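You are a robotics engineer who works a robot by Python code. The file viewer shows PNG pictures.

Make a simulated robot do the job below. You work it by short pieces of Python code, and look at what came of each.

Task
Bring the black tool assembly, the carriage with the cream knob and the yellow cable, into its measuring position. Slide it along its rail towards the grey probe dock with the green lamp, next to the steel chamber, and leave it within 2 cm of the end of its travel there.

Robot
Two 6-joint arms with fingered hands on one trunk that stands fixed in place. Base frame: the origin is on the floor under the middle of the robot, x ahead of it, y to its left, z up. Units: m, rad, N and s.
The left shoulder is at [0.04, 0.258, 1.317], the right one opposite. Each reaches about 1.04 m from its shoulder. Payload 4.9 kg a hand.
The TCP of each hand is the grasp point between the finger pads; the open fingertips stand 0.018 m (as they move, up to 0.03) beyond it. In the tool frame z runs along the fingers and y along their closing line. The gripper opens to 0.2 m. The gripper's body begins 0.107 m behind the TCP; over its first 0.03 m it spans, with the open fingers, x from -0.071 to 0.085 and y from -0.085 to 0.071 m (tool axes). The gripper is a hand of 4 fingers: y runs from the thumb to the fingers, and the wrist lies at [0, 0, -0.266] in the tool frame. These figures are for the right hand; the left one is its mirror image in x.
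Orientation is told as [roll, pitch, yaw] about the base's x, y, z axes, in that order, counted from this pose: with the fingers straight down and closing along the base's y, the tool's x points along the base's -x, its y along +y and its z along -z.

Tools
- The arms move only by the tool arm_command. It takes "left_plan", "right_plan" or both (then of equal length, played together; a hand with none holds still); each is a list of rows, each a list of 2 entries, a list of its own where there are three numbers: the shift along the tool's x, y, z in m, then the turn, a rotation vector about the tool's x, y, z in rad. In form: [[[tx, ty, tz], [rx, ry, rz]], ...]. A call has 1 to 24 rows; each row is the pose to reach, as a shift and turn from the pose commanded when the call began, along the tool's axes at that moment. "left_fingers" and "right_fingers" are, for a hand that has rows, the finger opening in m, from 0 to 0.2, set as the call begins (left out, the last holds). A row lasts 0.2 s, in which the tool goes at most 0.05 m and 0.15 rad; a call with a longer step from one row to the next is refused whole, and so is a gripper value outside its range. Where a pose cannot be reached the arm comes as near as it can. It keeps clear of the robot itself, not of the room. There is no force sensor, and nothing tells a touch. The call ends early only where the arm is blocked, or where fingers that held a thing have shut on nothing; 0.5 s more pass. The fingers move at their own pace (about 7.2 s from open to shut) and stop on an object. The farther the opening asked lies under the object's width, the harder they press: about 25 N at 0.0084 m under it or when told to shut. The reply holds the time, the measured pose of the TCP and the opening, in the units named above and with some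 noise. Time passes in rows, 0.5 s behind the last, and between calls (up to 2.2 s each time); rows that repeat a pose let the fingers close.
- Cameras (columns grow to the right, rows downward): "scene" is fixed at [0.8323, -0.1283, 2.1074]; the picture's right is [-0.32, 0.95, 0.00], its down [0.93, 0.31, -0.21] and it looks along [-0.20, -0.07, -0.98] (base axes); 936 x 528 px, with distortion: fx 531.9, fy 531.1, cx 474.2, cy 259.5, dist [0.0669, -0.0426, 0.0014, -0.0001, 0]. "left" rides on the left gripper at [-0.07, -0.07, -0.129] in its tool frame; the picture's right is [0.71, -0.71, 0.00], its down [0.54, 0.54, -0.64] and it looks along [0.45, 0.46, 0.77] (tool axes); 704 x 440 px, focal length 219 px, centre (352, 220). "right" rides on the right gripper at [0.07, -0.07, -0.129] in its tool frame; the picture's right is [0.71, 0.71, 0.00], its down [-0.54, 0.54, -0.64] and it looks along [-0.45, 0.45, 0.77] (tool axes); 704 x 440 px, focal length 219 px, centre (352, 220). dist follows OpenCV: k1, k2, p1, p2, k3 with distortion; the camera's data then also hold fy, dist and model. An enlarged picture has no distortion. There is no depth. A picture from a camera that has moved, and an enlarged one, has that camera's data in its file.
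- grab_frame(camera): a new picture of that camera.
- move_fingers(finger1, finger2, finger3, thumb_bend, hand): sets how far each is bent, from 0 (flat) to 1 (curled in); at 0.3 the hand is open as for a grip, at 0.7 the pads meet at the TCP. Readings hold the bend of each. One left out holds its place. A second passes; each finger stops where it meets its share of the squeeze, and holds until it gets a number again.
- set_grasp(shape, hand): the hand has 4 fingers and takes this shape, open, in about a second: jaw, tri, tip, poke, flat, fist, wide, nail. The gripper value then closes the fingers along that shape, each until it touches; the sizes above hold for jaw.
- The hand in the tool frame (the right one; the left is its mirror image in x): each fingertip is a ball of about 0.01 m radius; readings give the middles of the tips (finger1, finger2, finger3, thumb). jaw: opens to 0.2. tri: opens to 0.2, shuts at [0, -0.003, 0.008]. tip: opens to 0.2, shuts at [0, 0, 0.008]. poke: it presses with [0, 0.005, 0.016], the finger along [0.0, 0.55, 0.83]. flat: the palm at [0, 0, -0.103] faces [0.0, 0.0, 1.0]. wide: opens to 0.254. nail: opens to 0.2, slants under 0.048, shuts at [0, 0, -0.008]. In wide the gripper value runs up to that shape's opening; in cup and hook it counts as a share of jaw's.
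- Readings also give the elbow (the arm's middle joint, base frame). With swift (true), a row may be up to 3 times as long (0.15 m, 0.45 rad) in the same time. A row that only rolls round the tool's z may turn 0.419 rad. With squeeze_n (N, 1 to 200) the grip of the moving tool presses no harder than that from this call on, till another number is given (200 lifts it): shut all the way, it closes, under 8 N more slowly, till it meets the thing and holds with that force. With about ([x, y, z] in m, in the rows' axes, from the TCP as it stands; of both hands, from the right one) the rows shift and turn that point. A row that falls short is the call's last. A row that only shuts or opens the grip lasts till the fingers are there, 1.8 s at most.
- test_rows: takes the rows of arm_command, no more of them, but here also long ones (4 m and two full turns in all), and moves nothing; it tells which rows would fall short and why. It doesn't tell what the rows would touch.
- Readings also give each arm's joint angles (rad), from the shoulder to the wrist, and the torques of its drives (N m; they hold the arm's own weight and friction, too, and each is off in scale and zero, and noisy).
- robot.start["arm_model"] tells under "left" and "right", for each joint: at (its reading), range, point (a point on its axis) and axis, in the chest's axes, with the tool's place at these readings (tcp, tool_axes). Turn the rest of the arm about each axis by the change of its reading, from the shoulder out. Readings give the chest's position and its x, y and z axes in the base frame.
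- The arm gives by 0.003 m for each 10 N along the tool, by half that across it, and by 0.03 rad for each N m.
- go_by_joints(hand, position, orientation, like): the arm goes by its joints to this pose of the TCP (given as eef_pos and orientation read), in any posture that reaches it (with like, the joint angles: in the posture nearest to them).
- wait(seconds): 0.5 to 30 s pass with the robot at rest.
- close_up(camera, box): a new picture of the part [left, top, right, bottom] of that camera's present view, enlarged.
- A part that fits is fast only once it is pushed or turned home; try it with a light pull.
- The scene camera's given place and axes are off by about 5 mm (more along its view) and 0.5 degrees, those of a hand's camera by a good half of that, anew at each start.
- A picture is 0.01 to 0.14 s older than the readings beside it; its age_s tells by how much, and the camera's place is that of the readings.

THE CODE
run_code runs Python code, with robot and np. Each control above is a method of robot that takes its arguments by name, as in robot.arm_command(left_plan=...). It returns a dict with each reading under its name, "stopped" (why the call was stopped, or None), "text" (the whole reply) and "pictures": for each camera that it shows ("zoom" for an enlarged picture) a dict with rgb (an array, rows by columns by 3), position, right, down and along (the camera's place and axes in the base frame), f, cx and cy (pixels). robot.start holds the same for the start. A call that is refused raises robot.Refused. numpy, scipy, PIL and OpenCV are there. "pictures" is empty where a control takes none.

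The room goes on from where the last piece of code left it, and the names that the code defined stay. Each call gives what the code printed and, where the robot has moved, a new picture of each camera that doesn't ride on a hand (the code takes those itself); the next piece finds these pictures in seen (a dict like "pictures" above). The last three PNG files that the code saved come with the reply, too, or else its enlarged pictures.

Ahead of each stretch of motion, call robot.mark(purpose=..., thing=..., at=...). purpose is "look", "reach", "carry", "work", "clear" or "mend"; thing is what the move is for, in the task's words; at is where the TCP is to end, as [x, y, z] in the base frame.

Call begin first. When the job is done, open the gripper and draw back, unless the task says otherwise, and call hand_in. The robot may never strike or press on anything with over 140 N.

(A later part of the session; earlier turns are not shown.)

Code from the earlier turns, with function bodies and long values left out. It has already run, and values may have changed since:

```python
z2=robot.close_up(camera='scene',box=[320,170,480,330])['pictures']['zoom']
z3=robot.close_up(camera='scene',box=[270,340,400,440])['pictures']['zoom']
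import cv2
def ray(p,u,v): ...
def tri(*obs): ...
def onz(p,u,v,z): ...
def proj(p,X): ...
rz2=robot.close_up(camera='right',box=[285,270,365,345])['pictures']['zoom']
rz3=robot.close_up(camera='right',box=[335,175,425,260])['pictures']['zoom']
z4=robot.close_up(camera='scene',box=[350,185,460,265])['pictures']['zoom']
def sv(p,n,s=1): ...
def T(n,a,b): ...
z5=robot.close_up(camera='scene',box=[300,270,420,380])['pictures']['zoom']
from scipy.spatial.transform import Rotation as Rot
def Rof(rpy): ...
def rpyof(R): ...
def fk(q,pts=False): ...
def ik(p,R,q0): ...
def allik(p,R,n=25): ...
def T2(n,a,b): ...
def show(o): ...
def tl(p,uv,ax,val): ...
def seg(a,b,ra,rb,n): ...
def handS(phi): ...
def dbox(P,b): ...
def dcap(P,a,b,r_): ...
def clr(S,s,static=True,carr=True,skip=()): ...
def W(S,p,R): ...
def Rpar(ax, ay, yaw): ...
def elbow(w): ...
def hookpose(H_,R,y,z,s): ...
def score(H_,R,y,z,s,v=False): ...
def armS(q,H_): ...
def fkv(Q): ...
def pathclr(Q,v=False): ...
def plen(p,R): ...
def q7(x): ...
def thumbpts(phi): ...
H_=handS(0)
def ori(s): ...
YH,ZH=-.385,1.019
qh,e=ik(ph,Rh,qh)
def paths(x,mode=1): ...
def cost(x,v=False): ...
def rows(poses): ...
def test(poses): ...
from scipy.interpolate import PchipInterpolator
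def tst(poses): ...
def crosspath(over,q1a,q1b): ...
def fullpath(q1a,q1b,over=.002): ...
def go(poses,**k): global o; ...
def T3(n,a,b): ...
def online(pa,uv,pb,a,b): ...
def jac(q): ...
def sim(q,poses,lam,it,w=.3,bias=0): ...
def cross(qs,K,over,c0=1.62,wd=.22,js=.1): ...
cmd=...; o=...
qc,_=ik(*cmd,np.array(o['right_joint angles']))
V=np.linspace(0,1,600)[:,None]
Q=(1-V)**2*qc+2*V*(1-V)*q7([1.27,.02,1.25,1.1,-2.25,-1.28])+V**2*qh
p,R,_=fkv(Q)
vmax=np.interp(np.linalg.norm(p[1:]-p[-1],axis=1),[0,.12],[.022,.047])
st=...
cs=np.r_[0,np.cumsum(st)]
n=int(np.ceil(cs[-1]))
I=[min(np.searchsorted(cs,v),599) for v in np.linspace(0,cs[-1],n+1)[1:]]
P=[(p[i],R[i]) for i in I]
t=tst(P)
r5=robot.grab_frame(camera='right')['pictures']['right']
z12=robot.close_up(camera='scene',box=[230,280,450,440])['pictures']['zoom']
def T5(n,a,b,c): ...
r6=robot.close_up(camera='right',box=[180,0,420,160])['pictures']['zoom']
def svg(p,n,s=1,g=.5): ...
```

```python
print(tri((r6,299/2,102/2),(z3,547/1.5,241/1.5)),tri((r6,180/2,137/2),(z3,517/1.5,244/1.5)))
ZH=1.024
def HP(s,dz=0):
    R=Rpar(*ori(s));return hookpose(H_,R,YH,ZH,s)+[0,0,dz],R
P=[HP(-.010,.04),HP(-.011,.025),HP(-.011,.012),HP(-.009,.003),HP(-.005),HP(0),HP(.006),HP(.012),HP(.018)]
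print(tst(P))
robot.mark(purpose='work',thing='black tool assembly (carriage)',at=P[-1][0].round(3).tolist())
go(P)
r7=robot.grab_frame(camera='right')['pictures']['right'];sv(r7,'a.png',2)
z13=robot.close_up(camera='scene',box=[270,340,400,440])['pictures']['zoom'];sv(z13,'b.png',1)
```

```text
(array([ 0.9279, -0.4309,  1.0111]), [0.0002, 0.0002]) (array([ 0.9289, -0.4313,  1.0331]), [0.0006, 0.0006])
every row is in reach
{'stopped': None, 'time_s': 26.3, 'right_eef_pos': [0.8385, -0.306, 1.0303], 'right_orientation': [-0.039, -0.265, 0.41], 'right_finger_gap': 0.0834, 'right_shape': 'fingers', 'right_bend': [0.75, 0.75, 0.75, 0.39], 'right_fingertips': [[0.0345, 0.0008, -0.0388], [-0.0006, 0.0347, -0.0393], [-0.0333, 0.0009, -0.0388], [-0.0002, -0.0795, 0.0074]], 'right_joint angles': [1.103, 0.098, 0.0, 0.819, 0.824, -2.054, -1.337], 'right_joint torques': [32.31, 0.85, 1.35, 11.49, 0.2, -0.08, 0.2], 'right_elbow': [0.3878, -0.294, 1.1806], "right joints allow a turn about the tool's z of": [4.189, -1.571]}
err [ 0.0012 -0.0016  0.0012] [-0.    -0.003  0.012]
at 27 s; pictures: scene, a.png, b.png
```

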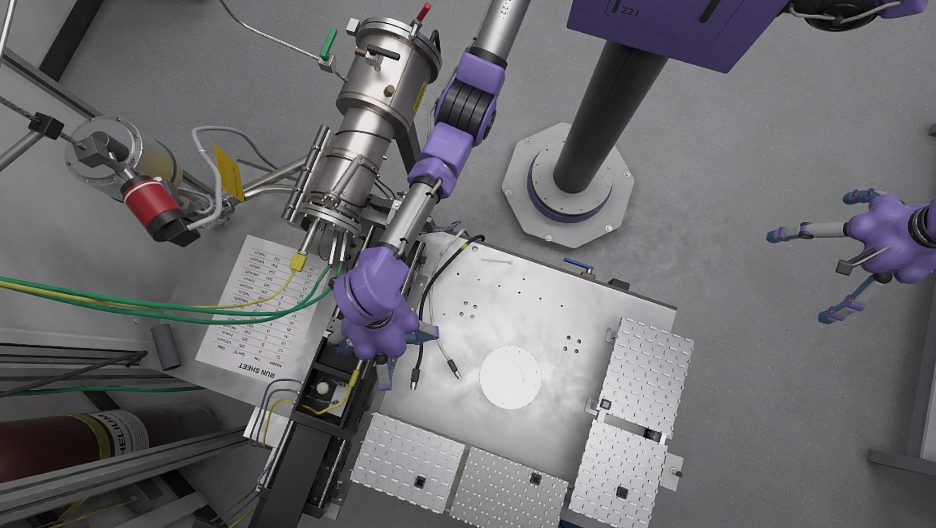

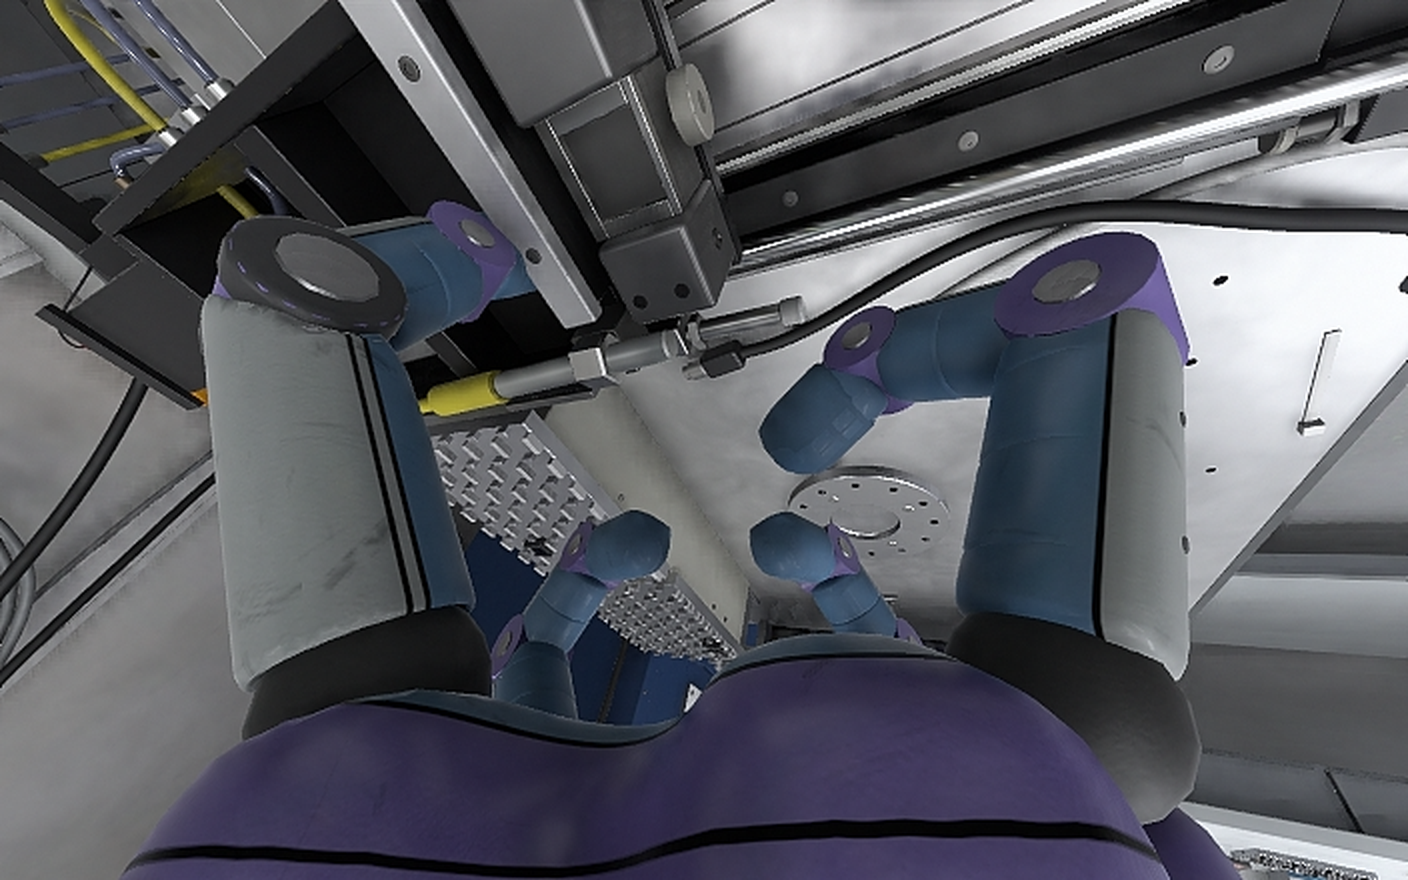

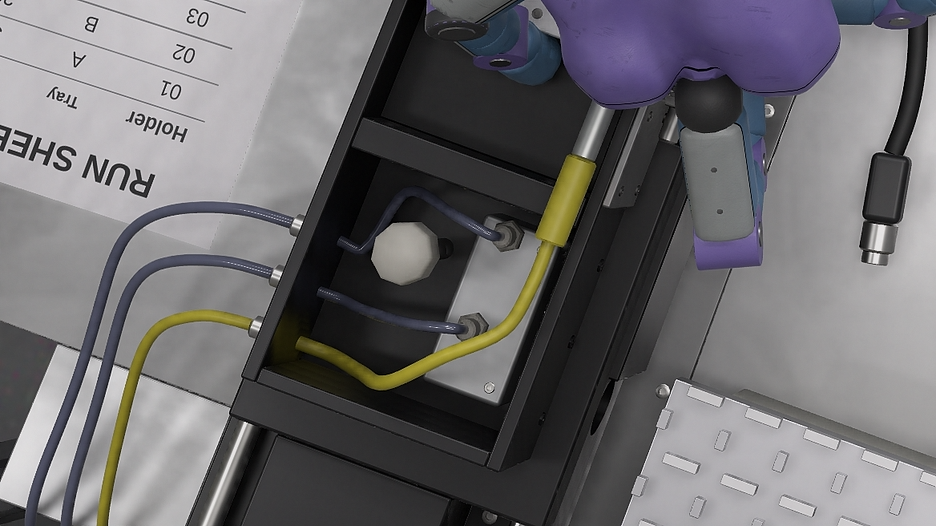

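```python
print('knob',onz(z13,402,253,1.043),onz(z3,383,300,1.043))
print('lug',[onz(z3,700,196,z) for z in(.95,.97,.99)])
P=[HP(s) for s in(.025,.036,.05,.065,.08,.095,.11,.125,.14,.155,.168,.179,.187,.192)]
t=tst(P);print(t);assert 'every' in t
robot.mark(purpose='work',thing='black tool assembly (carriage)',at=HP(.23)[0].round(3).tolist())
go(P)
r7=robot.grab_frame(camera='right')['pictures']['right'];sv(r7,'a.png',2)
z14=robot.close_up(camera='scene',box=[290,190,470,380])['pictures']['zoom'];sv(z14,'b.png',1.7)
```

```text
knob [ 0.9516 -0.3968  1.043 ] [ 0.9695 -0.3971  1.043 ]
lug [array([ 0.9032, -0.3151,  0.95  ]), array([ 0.902 , -0.3119,  0.97  ]), array([ 0.9007, -0.3086,  0.99  ])]
every row is in reach
{'stopped': None, 'time_s': 29.9, 'right_eef_pos': [0.7205, -0.2964, 1.0183], 'right_orientation': [-0.167, -0.225, -0.168], 'right_finger_gap': 0.0932, 'right_shape': 'fingers', 'right_bend': [0.75, 0.75, 0.75, 0.38], 'right_fingertips': [[0.0345, 0.0008, -0.0388], [-0.0006, 0.0347, -0.0393], [-0.0333, 0.0009, -0.0388], [-0.0001, -0.0938, 0.0049]], 'right_joint angles': [0.775, -0.033, 0.0, 1.401, 0.82, -2.608, -0.414], 'right_joint torques': [27.62, 3.28, 1.36, 11.27, -1.62, -1.22, 0.4], 'right_elbow': [0.324, -0.2455, 1.0746], "right joints allow a turn about the tool's z of": [3.316, -2.618]}
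err [0.0018 0.0008 0.0003] [0.002 0.003 0.022]
at 30 s; pictures: scene, a.png, b.png
```

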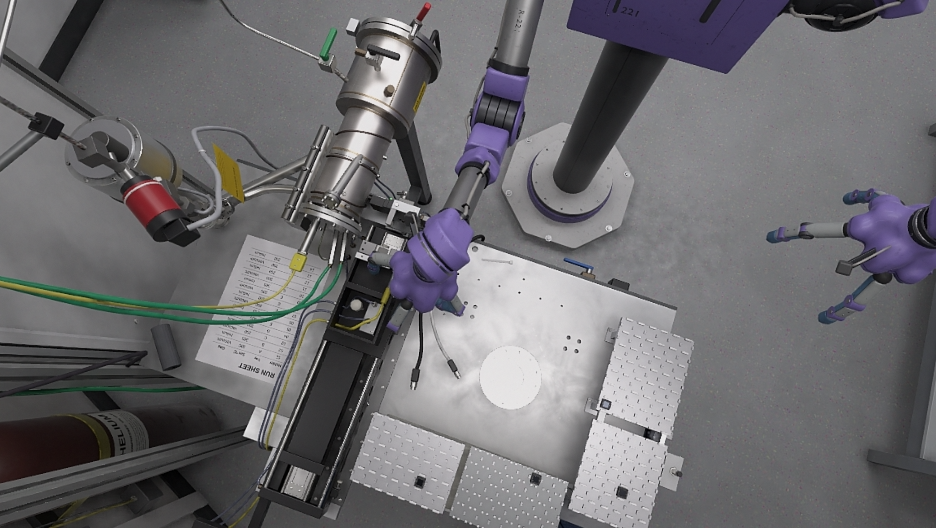

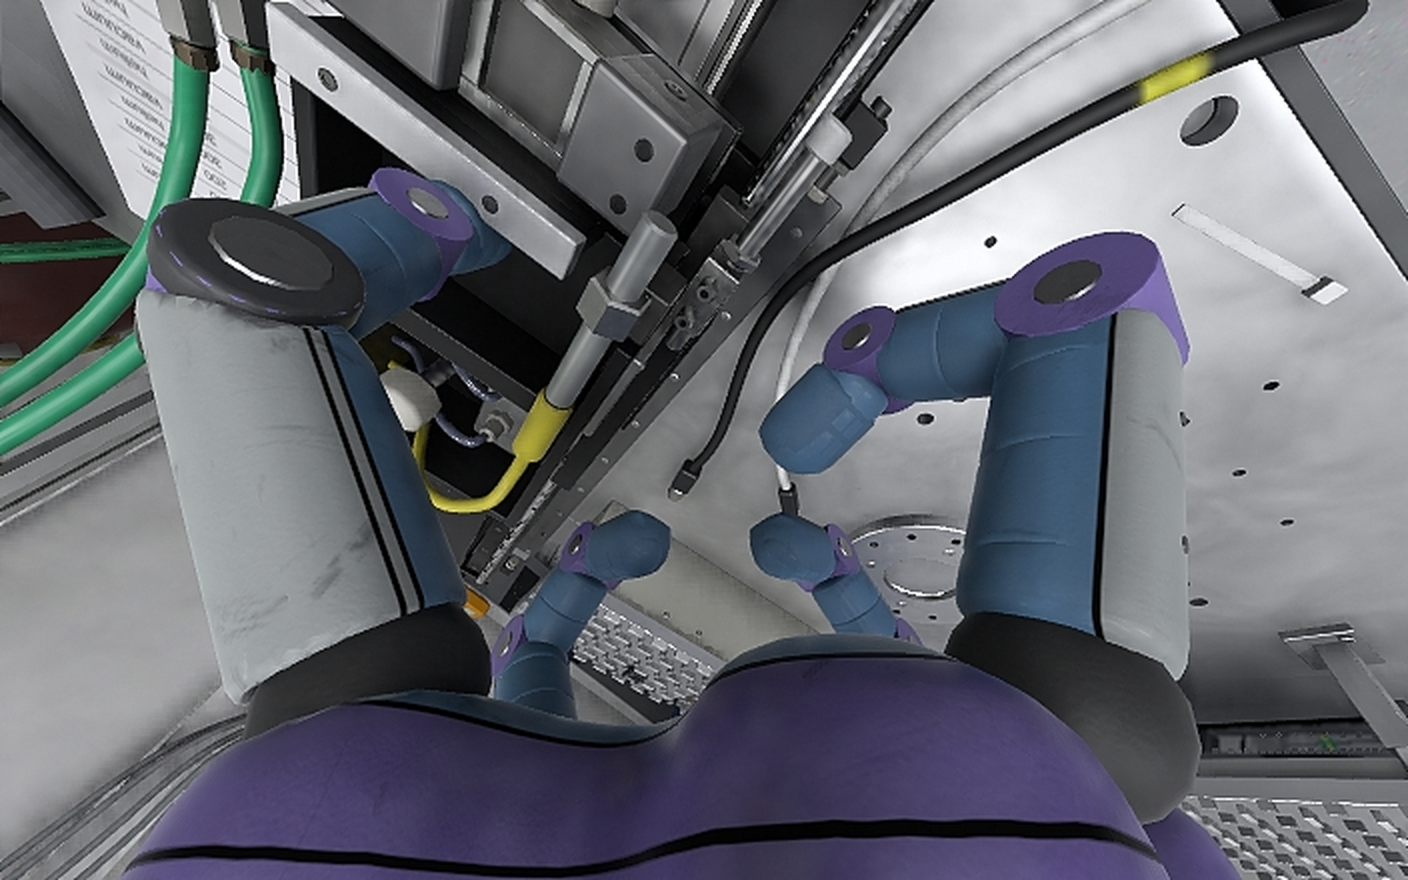

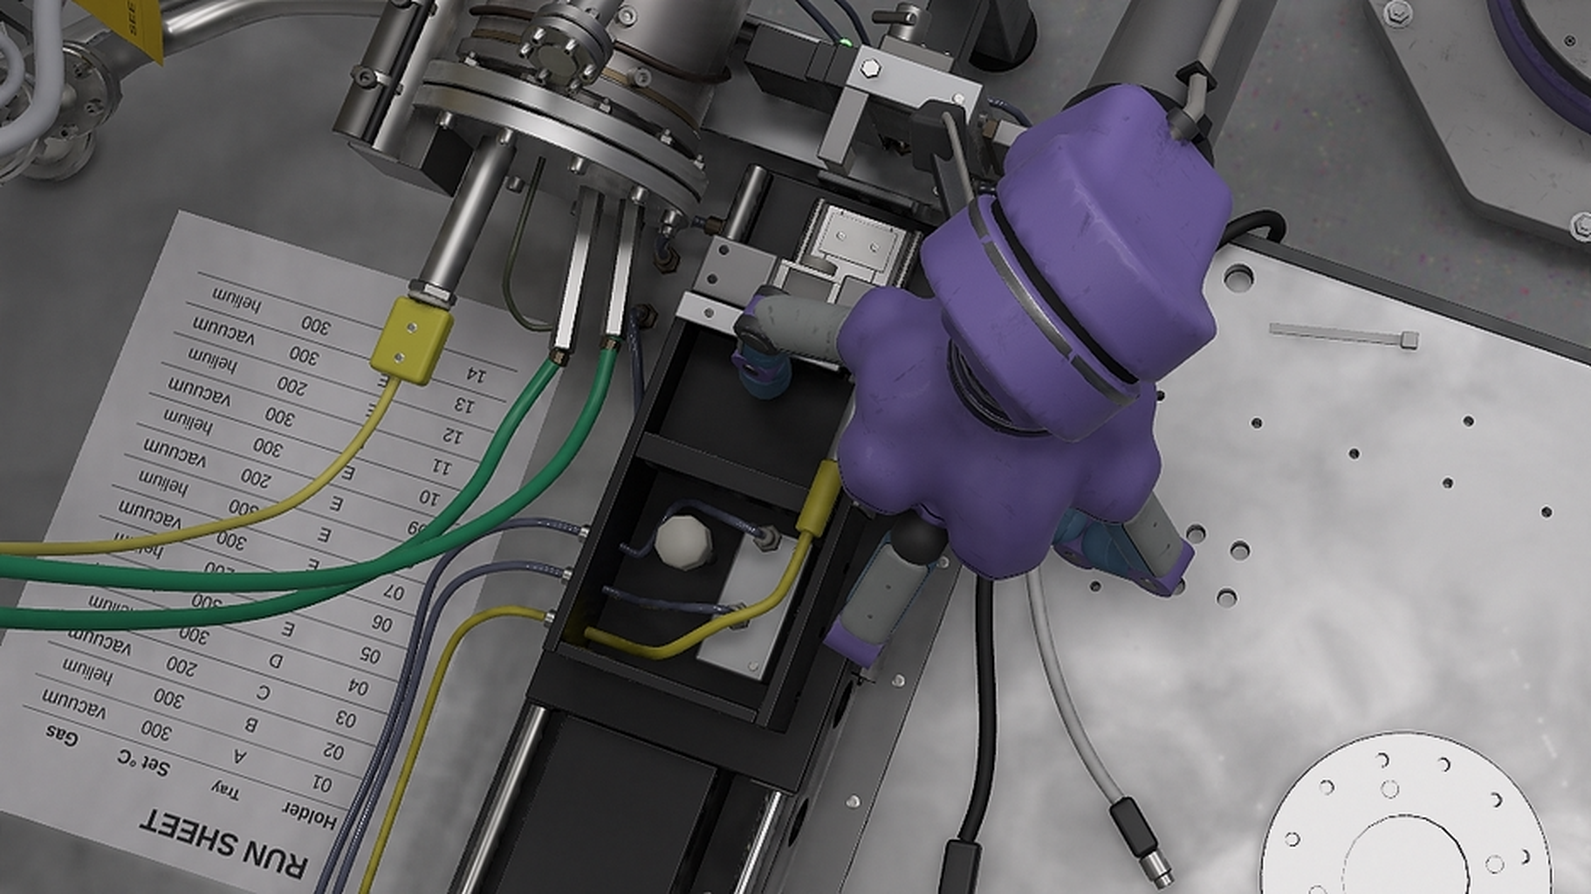

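```python
print('knob',onz(z14,683/1.7,542/1.7,1.043))
Rr=Rof(o['right_orientation']);Pr=np.array(o['right_eef_pos'])
tP=tl(r7,(271/2,251/2),0,.013);tD=tl(r7,(430/2,202/2),0,.0115);print(tP,tD);tP[0]=0;tD[0]=0
def thumbpts(phi):return np.array([0,-.053,-.117]),tP,tD,np.array([0,-.0938,.0049])
H2_=handS(0)
print('dock side block',tri((z4,633,247),(rz3,1078/2,677/2)),tri((z4,644,217),(rz3,1113/2,640/2)))
print('bar holes',onz(r7,327/2,79/2,1.039),onz(r7,489/2,204/2,1.039),'bolt',onz(r7,818/2,196/2,.941))
for s in(.192,.22,.24,.25):
    p,R=HP(s);S=np.r_[W(H2_[0],p,R),W(H2_[1],p,R)]
    print(s,sorted((round(float(v),3),k) for k,v in clr(S,s,carr=False).items())[:4],sorted((round(float(v),3),k) for k,v in clr(W(H2_[1],p,R),s,static=False).items())[:2],(p+R@H2_[2]).round(3))
print(tst([HP(s) for s in(.2,.22,.24,.255)]))
```

```text
knob [ 0.7817 -0.3942  1.043 ]
[ 0.013  -0.0995 -0.0635] [ 0.0115 -0.0975 -0.02  ]
dock side block (array([ 0.5697, -0.3114,  1.0371]), [0.0019, 0.0019]) (array([ 0.5592, -0.3113,  1.0373]), [0.0019, 0.0019])
bar holes [ 0.6845 -0.4184  1.039 ] [ 0.6854 -0.3785  1.039 ] bolt [ 0.6582 -0.3093  0.941 ]
0.192 [(0.033, 'side'), (0.051, 'plate'), (0.053, 'hose0'), (0.054, 'rail')] [(0.023, 'wr'), (0.028, 'pin')] [ 0.699 -0.388  1.029]
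0.22 [(0.024, 'side'), (0.036, 'arm'), (0.044, 'plate'), (0.054, 'rail')] [(0.018, 'wr'), (0.025, 'yc')] [ 0.67  -0.388  1.029]
0.24 [(0.017, 'arm'), (0.022, 'side'), (0.044, 'plate'), (0.054, 'rail')] [(0.015, 'wr'), (0.023, 'yc')] [ 0.65  -0.387  1.029]
0.25 [(0.007, 'arm'), (0.019, 'side'), (0.038, 'plate'), (0.052, 'ch1')] [(0.015, 'wr'), (0.023, 'yc')] [ 0.64  -0.387  1.029]
every row is in reach
at 30 s; pictures: scene
```

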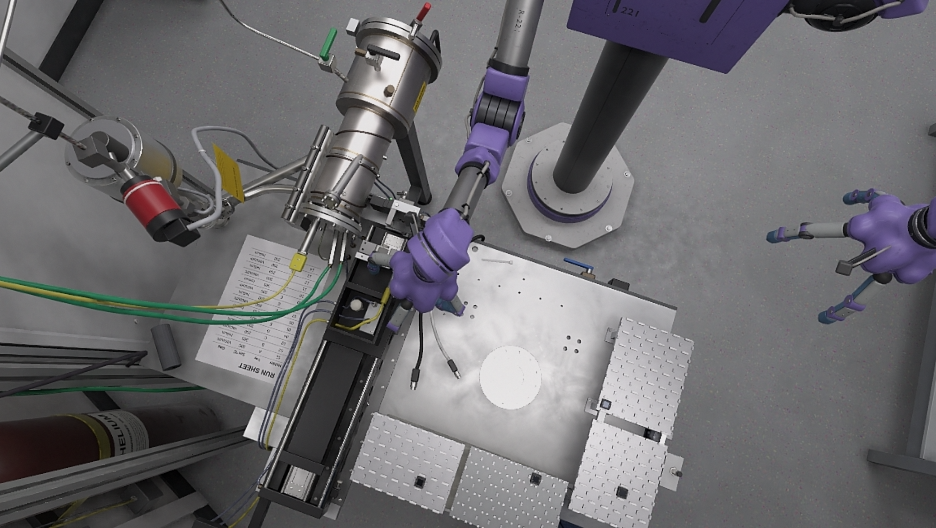

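```python
P=[HP(s,dz) for s,dz in((.199,-.001),(.208,-.002),(.217,-.003),(.225,-.003),(.232,-.003),(.238,-.003),(.243,-.003),(.247,-.003))]
t=tst(P);print(t);assert 'every' in t
robot.mark(purpose='work',thing='black tool assembly (carriage)',at=P[-1][0].round(3).tolist())
go(P)
r8=robot.grab_frame(camera='right')['pictures']['right'];sv(r8,'a.png',2)
z15=robot.close_up(camera='scene',box=[320,190,450,330])['pictures']['zoom'];sv(z15,'b.png',1.7)
def knobx(z):
    g=z['rgb'].astype(int);m=((g.min(2)>120)&(g[...,0]-g[...,2]>3)).astype(np.uint8);m=cv2.morphologyEx(m,cv2.MORPH_CLOSE,np.ones((3,3)));m=cv2.morphologyEx(m,cv2.MORPH_OPEN,np.ones((9,9)))
    n,_,st,ce=cv2.connectedComponentsWithStats(m);g0=proj(z,[.735,-.394,1.043]);i=1+np.argmin(np.linalg.norm(ce[1:]-g0,axis=1));return onz(z,*ce[i],1.043),ce[i],st[i,4]
print(knobx(z15))
```

```text
every row is in reach
{'stopped': None, 'time_s': 32.1, 'right_eef_pos': [0.675, -0.2967, 1.0094], 'right_orientation': [-0.266, -0.247, -0.259], 'right_finger_gap': 0.0885, 'right_shape': 'fingers', 'right_bend': [0.75, 0.75, 0.75, 0.36], 'right_fingertips': [[0.0345, 0.0008, -0.0388], [-0.0006, 0.0347, -0.0393], [-0.0333, 0.0009, -0.0388], [0.0001, -0.0841, 0.0095]], 'right_joint angles': [0.663, -0.103, 0.0, 1.555, 0.719, -2.731, -0.286], 'right_joint torques': [23.18, 2.67, 1.32, 10.5, -1.83, -1.37, 0.37], 'right_elbow': [0.2941, -0.2184, 1.046], "right joints allow a turn about the tool's z of": [3.142, -2.618]}
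err [0.0017 0.0033 0.0015] [-0.011  0.008  0.02 ]
(array([ 0.7233, -0.3949,  1.043 ]), array([398.33269598, 329.7667304 ]), np.int32(1046))
at 32 s; pictures: scene, a.png, b.png
```

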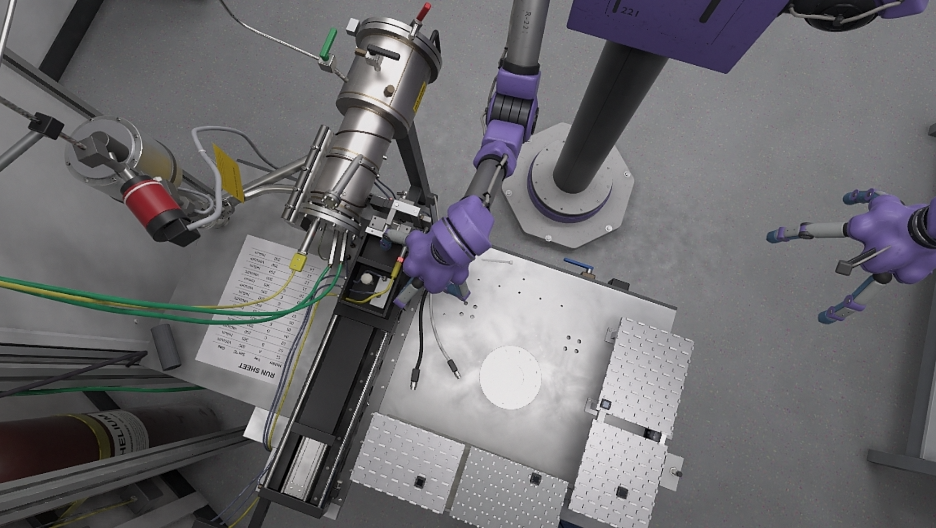

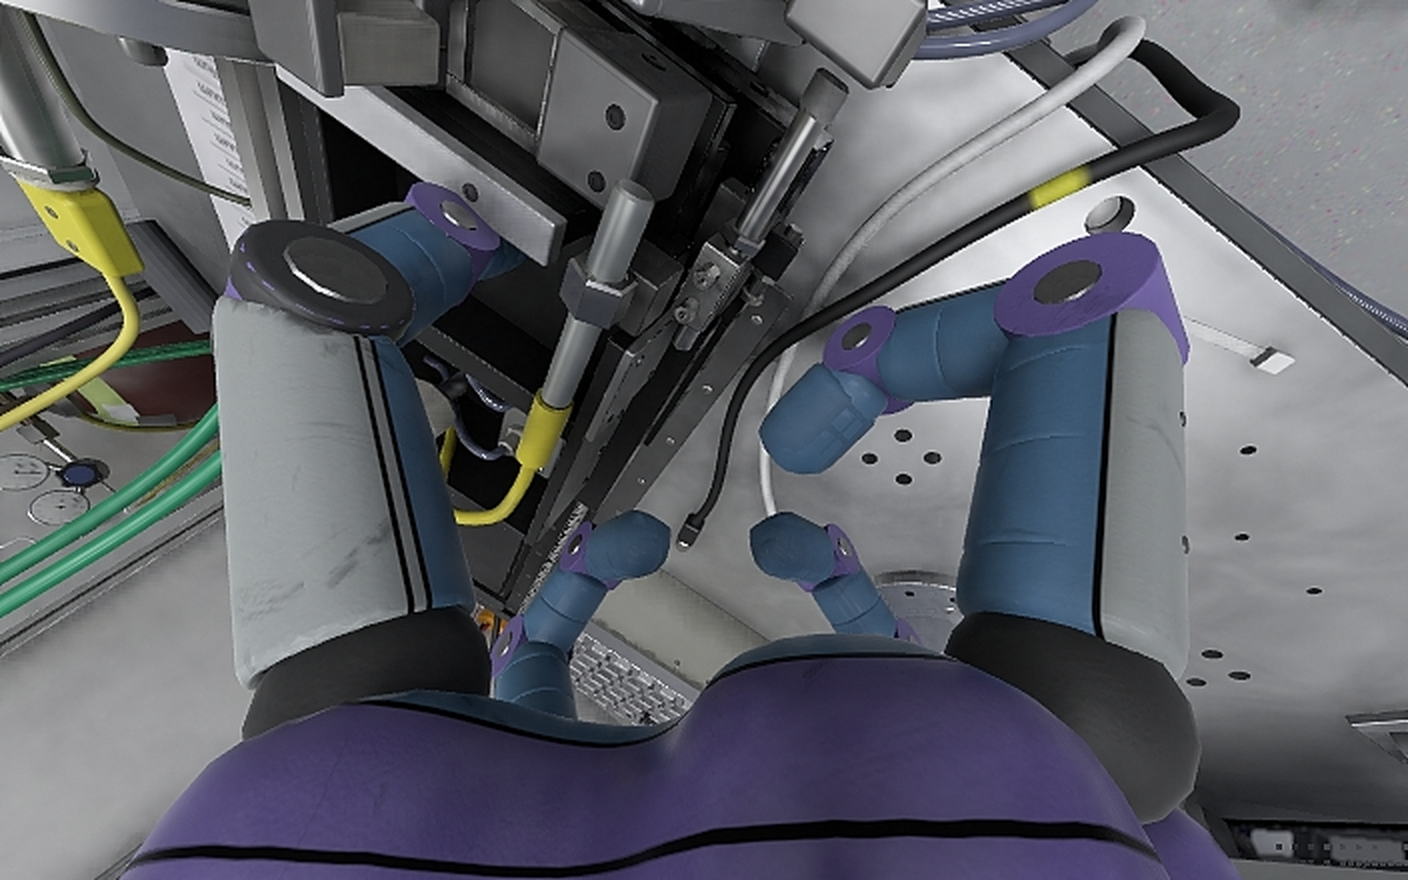

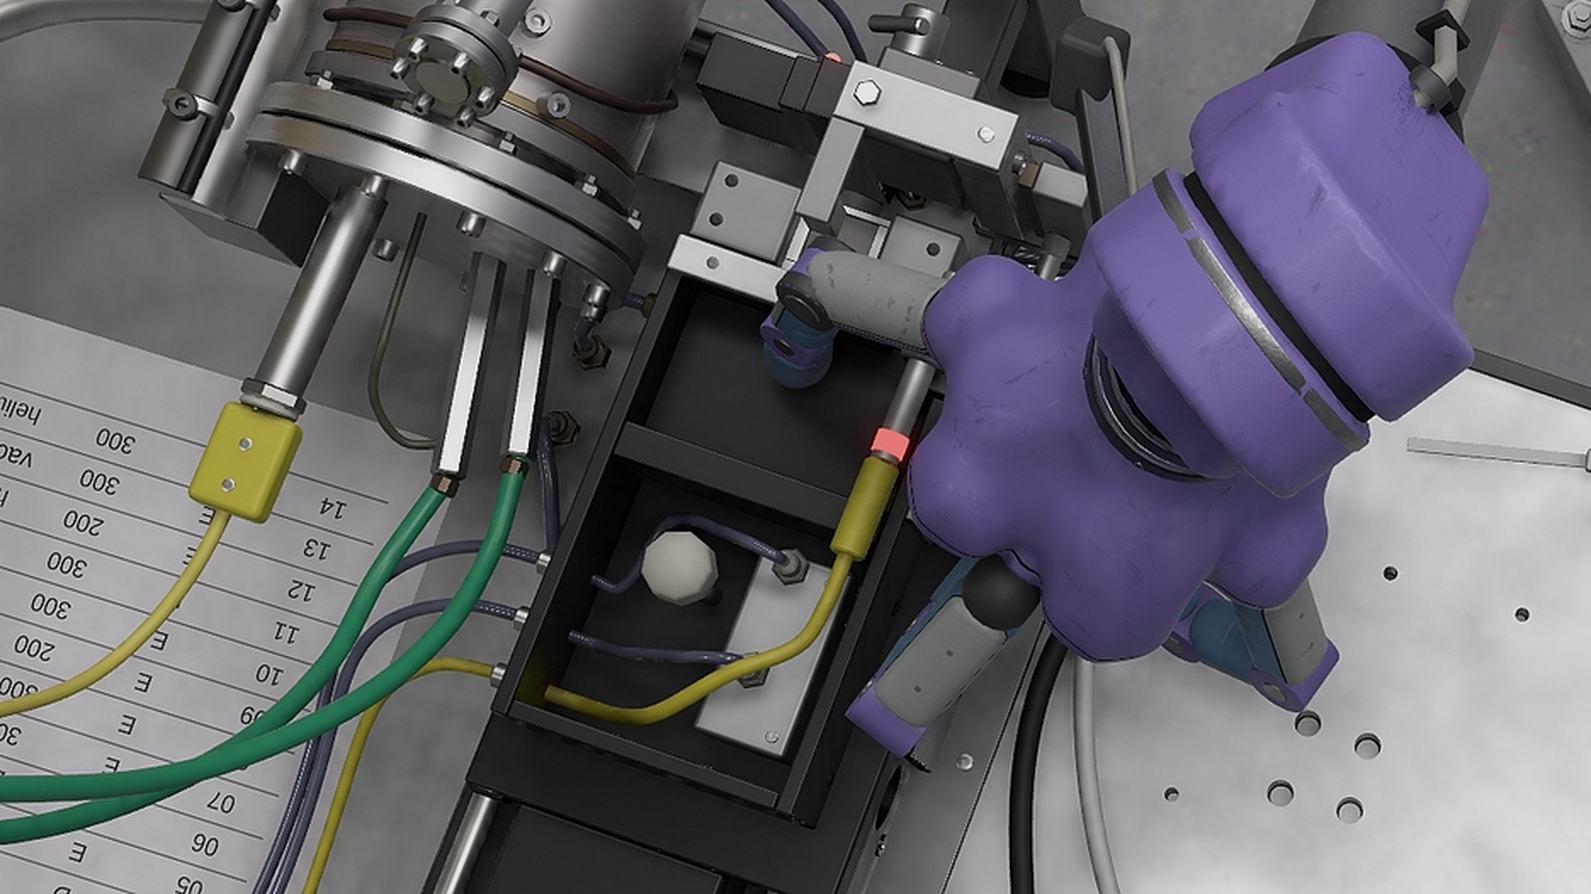

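```python
r9=robot.close_up(camera='right',box=[290,0,480,190])['pictures']['zoom'];svg(r9,'a.png',2,.65)
z16=robot.close_up(camera='scene',box=[360,190,450,255])['pictures']['zoom'];svg(z16,'b.png',1.5,.7)
print('pin tip',onz(r8,832/2,78/2,1.0),'block',onz(r8,877/2,85/2,1.037),'dock arm',onz(r8,327/2,96/2,1.07),'h2',onz(r8,470/2,191/2,1.039))
Rr=Rof(o['right_orientation']);Pr=np.array(o['right_eef_pos'])
tP=tl(r8,(336/2,268/2),0,.013);tD=tl(r8,(457/2,215/2),0,.0115);tP[0]=0;tD[0]=0
def thumbpts(phi):return np.array([0,-.053,-.117]),tP,tD,np.array(o['right_fingertips'][3])
H2_=handS(0);print(sorted((round(float(v),3),k) for k,v in clr(W(H2_[0],Pr,Rr),.246,carr=False).items())[:3],Pr+Rr@H2_[2])
```

```text
pin tip [ 0.5756 -0.3197  1.    ] block [ 0.5706 -0.3087  1.037 ] dock arm [ 0.6078 -0.3756  1.07  ] h2 [ 0.6285 -0.3755  1.039 ]
[(0.016, 'arm'), (0.045, 'plate'), (0.047, 'rail')] [ 0.65042632 -0.37671462  1.02192461]
at 32 s; pictures: a.png, b.png
```

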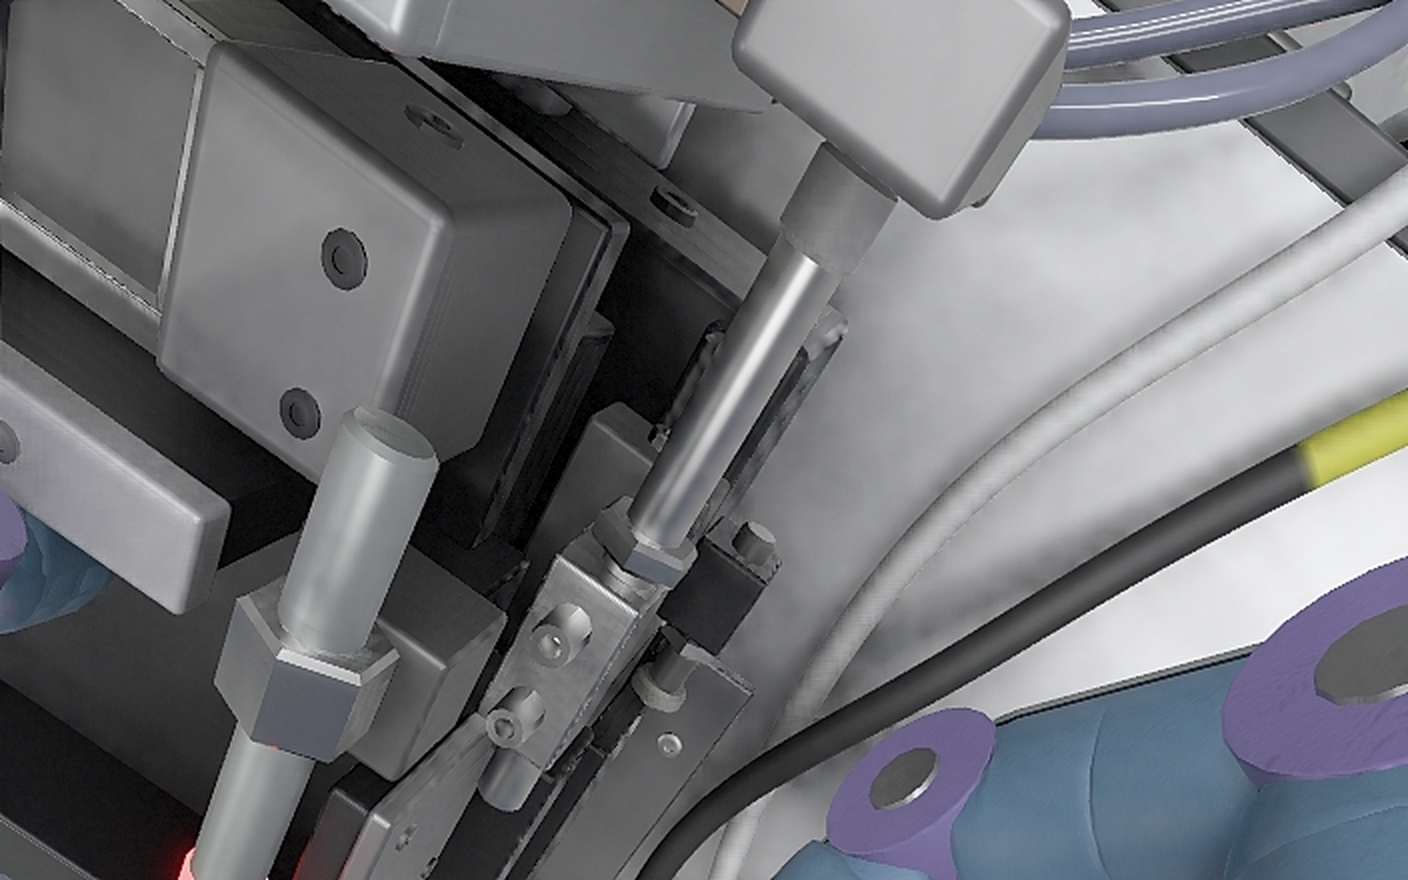

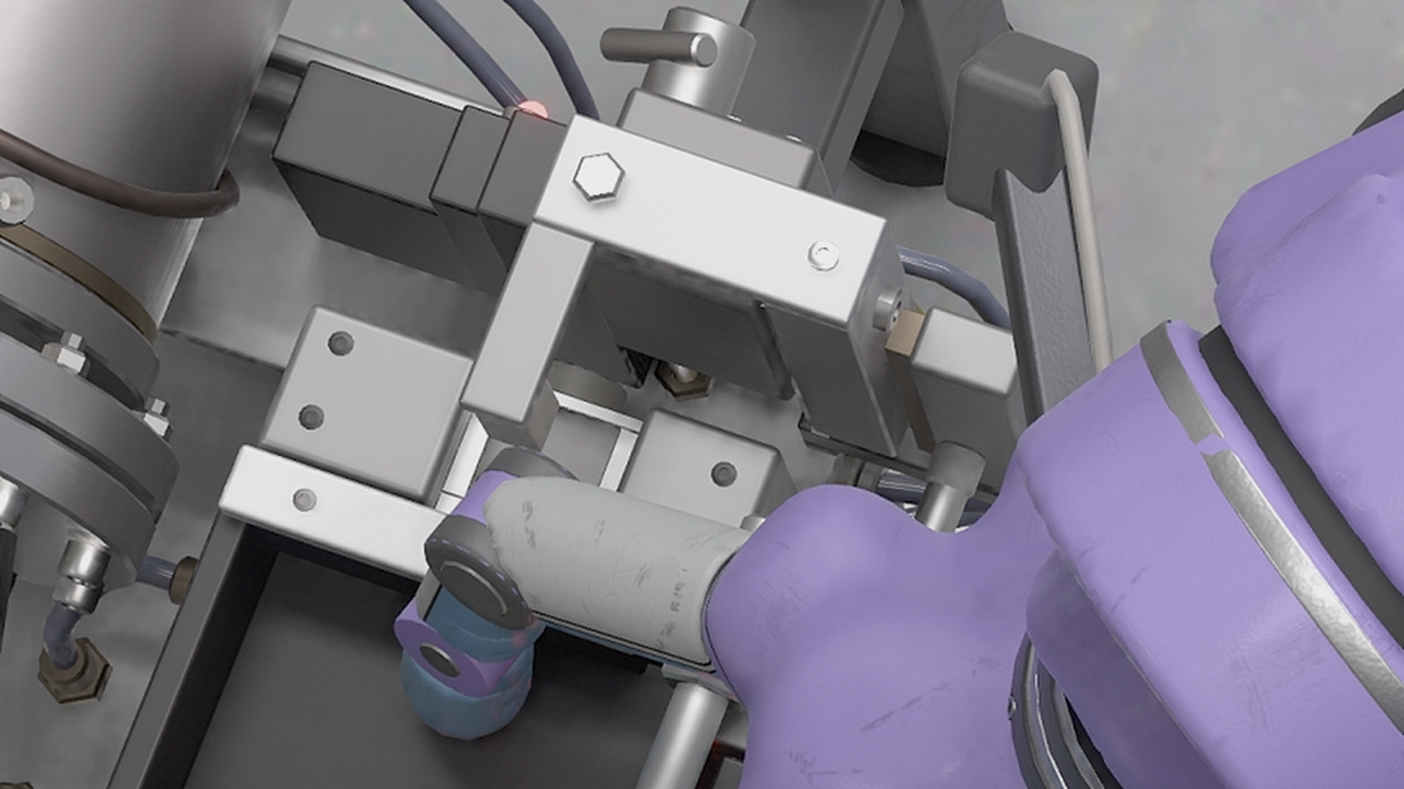

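```python
p0,R1=cmd[0].copy(),cmd[1].copy()
P=[(p0+[-d,0,0],R1) for d in(.003,.006,.008)]
t=tst(P);print(t);assert 'every' in t
robot.mark(purpose='work',thing='black tool assembly (carriage)',at=P[-1][0].round(3).tolist())
go(P)
z17=robot.close_up(camera='scene',box=[320,190,450,330])['pictures']['zoom'];print(knobx(z17))
r10=robot.close_up(camera='right',box=[290,0,480,190])['pictures']['zoom'];svg(r10,'a.png',2,.65)
z18=robot.close_up(camera='scene',box=[360,190,450,255])['pictures']['zoom'];svg(z18,'b.png',1.5,.7)
```

```text
every row is in reach
{'stopped': None, 'time_s': 33.6, 'right_eef_pos': [0.6684, -0.2976, 1.0099], 'right_orientation': [-0.258, -0.238, -0.243], 'right_finger_gap': 0.085, 'right_shape': 'fingers', 'right_bend': [0.75, 0.75, 0.75, 0.39], 'right_fingertips': [[0.0345, 0.0008, -0.0388], [-0.0006, 0.0347, -0.0393], [-0.0333, 0.0009, -0.0388], [0.0006, -0.0819, 0.0063]], 'right_joint angles': [0.649, -0.101, 0.0, 1.581, 0.763, -2.77, -0.272], 'right_joint torques': [20.89, 3.27, 1.4, 10.79, -3.06, -2.37, 1.2], 'right_elbow': [0.2934, -0.2176, 1.0423], "right joints allow a turn about the tool's z of": [3.142, -2.793]}
err [0.0031 0.0024 0.002 ] [-0.001  0.015  0.038]
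(array([ 0.7222, -0.3949,  1.043 ]), array([398.95652174, 327.89508507]), np.int32(1058))
at 34 s; pictures: scene, a.png, b.png
```

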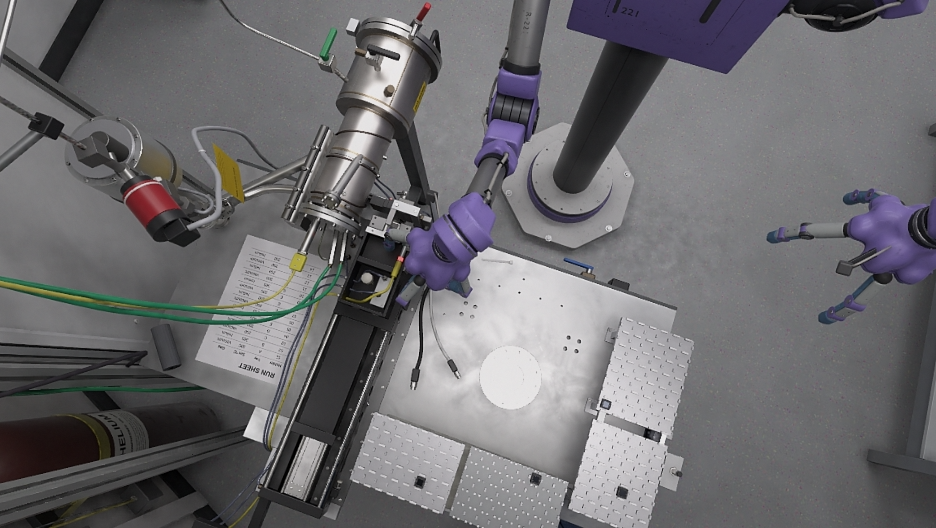

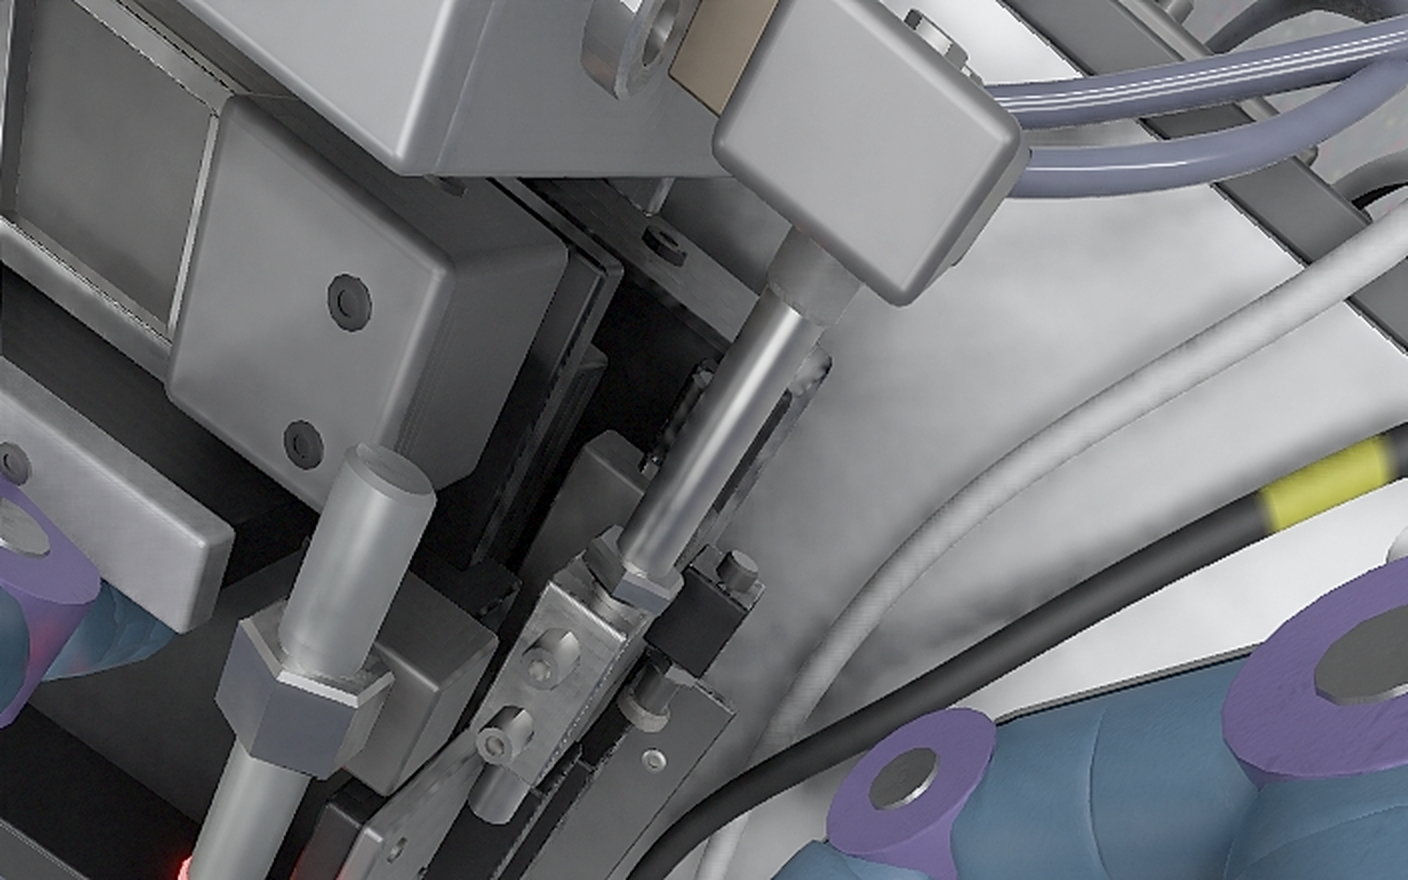

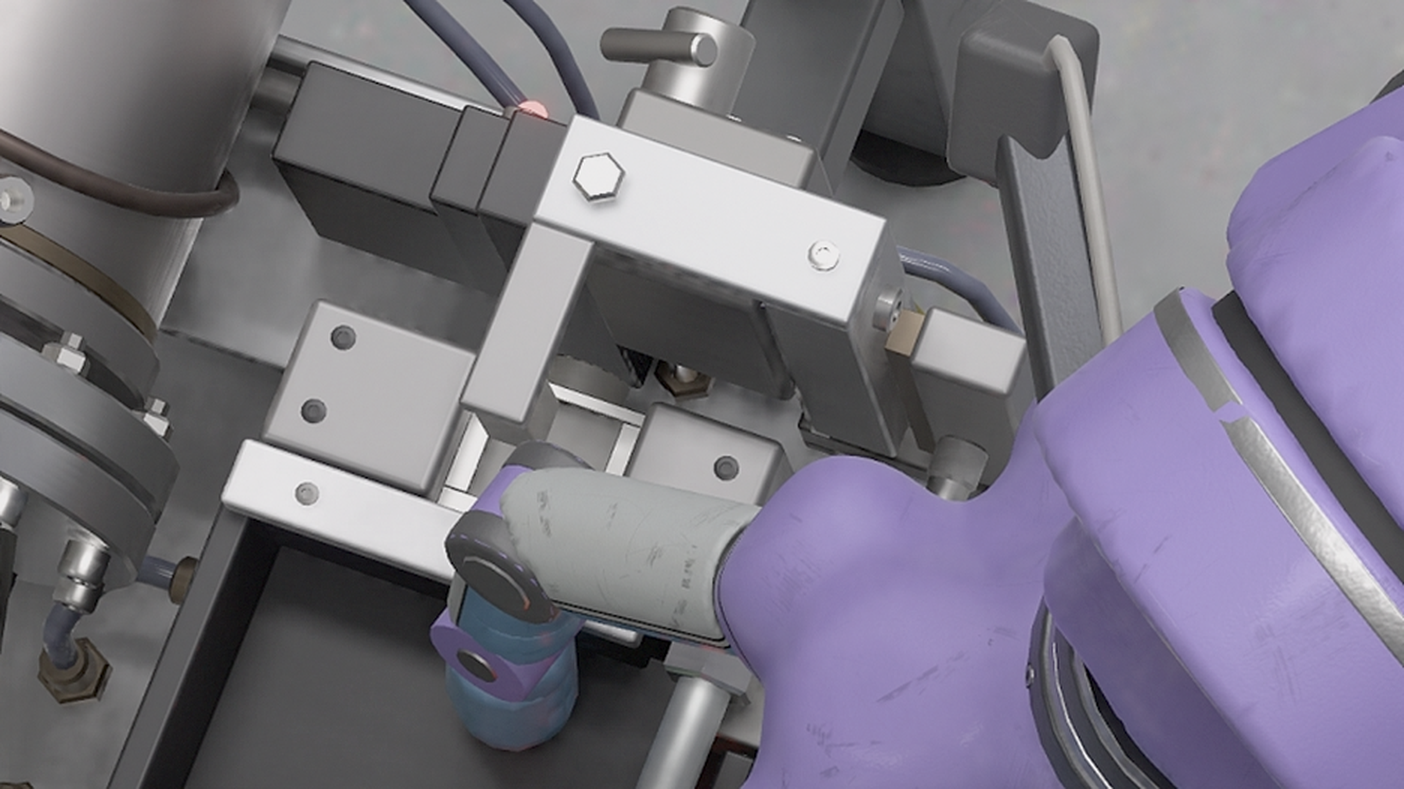

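```python
p0=cmd[0].copy();a0=ori(.247)
Kt=[0,2,4,7,12]
Kp=np.array([[0,0,0,0,0,0],[.014,0,.002,0,0,0],[.019,0,.03,3,0,0],[.04,.015,.095,11,-2,1],[.085,.075,.18,24,-7,6]])
f=PchipInterpolator(Kt,Kp)
P=[(p0+f(i)[:3],Rpar(*(a0+f(i)[3:]))) for i in range(1,13)]
qq=np.array(o['right_joint angles']);worst=1
for p,R in P:
    qq,e=ik(p,R,qq);c=clr(np.r_[W(H2_[0],p,R),W(H2_[1],p,R)],.247);k=min(c,key=c.get);worst=min(worst,c[k]);print((p+R@H2_[2]).round(3),k,round(c[k],3),qq[5].round(2),round(e,4))
t=tst(P);print(t);assert 'every' in t and worst>0
robot.mark(purpose='clear',thing='black tool assembly (carriage)',at=P[-1][0].round(3).tolist())
go(P)
if o['stopped'] is None and np.linalg.norm(np.array(o['right_eef_pos'])-P[-1][0])<.01:
    o=robot.set_grasp(shape='jaw',hand='right');show(o)
z19=robot.close_up(camera='scene',box=[320,190,450,330])['pictures']['zoom'];print(knobx(z19));sv(z19,'a.png',1.5)
z20=robot.close_up(camera='scene',box=[290,0,460,130])['pictures']['zoom'];sv(z20,'b.png',1.5)
```

```text
[ 0.647 -0.38   1.02 ] bar -0.0 -2.73 0.0
[ 0.653 -0.38   1.021] bar 0.005 -2.71 0.0
[ 0.656 -0.38   1.031] bar 0.011 -2.72 0.0
[ 0.658 -0.38   1.048] cross 0.018 -2.73 0.0
[ 0.664 -0.378  1.067] probe 0.028 -2.73 0.0
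[ 0.672 -0.373  1.088] probe 0.039 -2.72 0.0
[ 0.682 -0.366  1.107] yc 0.053 -2.69 0.0
[ 0.691 -0.359  1.125] yc 0.062 -2.65 0.0
[ 0.701 -0.349  1.141] yc 0.072 -2.61 0.0
[ 0.712 -0.337  1.157] yc 0.083 -2.56 0.0
[ 0.724 -0.324  1.172] yc 0.096 -2.5 0.0
[ 0.736 -0.308  1.185] yc 0.111 -2.44 0.0
every row is in reach
Traceback (most recent call last):
  File "code43", line 10, in <module>
    t=tst(P);print(t);assert 'every' in t and worst>0
                             ^^^^^^^^^^^^^^^^^^^^^^^^
AssertionError
at 34 s; pictures: scene
```

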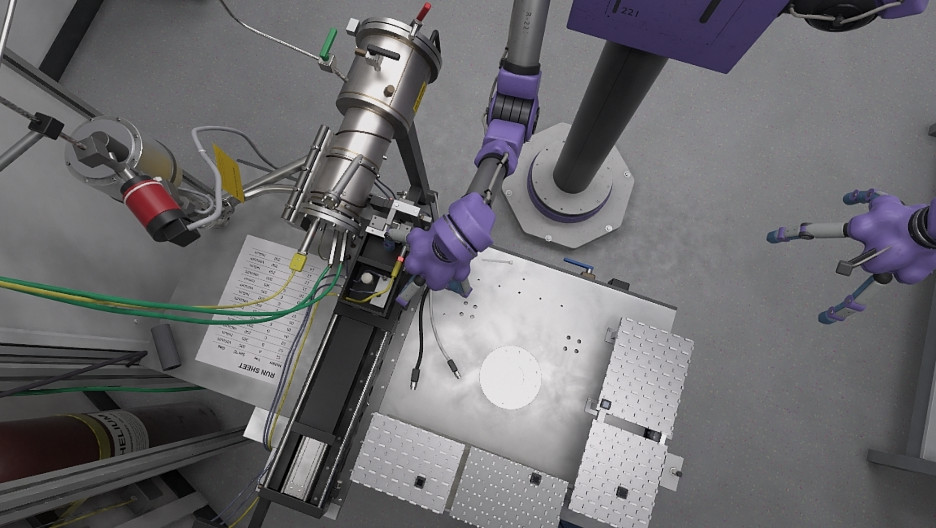

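```python
robot.mark(purpose='clear',thing='black tool assembly (carriage)',at=P[-1][0].round(3).tolist())
go(P)
if o['stopped'] is None and np.linalg.norm(np.array(o['right_eef_pos'])-P[-1][0])<.01:
    o=robot.set_grasp(shape='jaw',hand='right');show(o)
z19=robot.close_up(camera='scene',box=[320,190,450,330])['pictures']['zoom'];print(knobx(z19));sv(z19,'a.png',1.5)
z20=robot.close_up(camera='scene',box=[290,0,460,130])['pictures']['zoom'];sv(z20,'b.png',1.5)
```

```text
{'stopped': None, 'time_s': 36.5, 'right_eef_pos': [0.7511, -0.2264, 1.188], 'right_orientation': [-0.075, -0.608, -0.185], 'right_finger_gap': 0.0892, 'right_shape': 'fingers', 'right_bend': [0.75, 0.75, 0.75, 0.37], 'right_fingertips': [[0.0345, 0.0008, -0.0388], [-0.0006, 0.0347, -0.0393], [-0.0333, 0.0009, -0.0388], [0.0, -0.0869, 0.0082]], 'right_joint angles': [0.873, -0.209, 0.0, 1.627, 0.539, -2.443, -0.55], 'right_joint torques': [27.76, -1.76, 1.35, 9.29, -0.51, 0.39, -0.26], 'right_elbow': [0.3421, -0.1791, 1.1084], "right joints allow a turn about the tool's z of": [3.491, -2.443]}
err [ 0.0008 -0.0014  0.0001] [0.001 0.003 0.001]
{'stopped': None, 'time_s': 37.4, 'right_eef_pos': [0.7511, -0.2263, 1.1877], 'right_orientation': [-0.074, -0.61, -0.185], 'right_finger_gap': 0.1868, 'right_shape': 'jaw', 'right_bend': [0.31, 0.31, 0.31, 0.32], 'right_fingertips': [[0.107, -0.0002, 0.0091], [-0.0003, 0.1076, 0.0088], [-0.1069, 0.0, 0.009], [-0.0001, -0.1093, 0.0086]], 'right_joint angles': [0.871, -0.209, 0.0, 1.628, 0.538, -2.442, -0.552], 'right_joint torques': [28.04, -2.35, 1.47, 9.63, -0.53, 0.24, -0.14], 'right_elbow': [0.3406, -0.1788, 1.1067]}
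(array([ 0.7229, -0.3949,  1.043 ]), array([398.64493997, 329.09691252]), np.int32(1166))
at 38 s; pictures: scene, a.png, b.png
```

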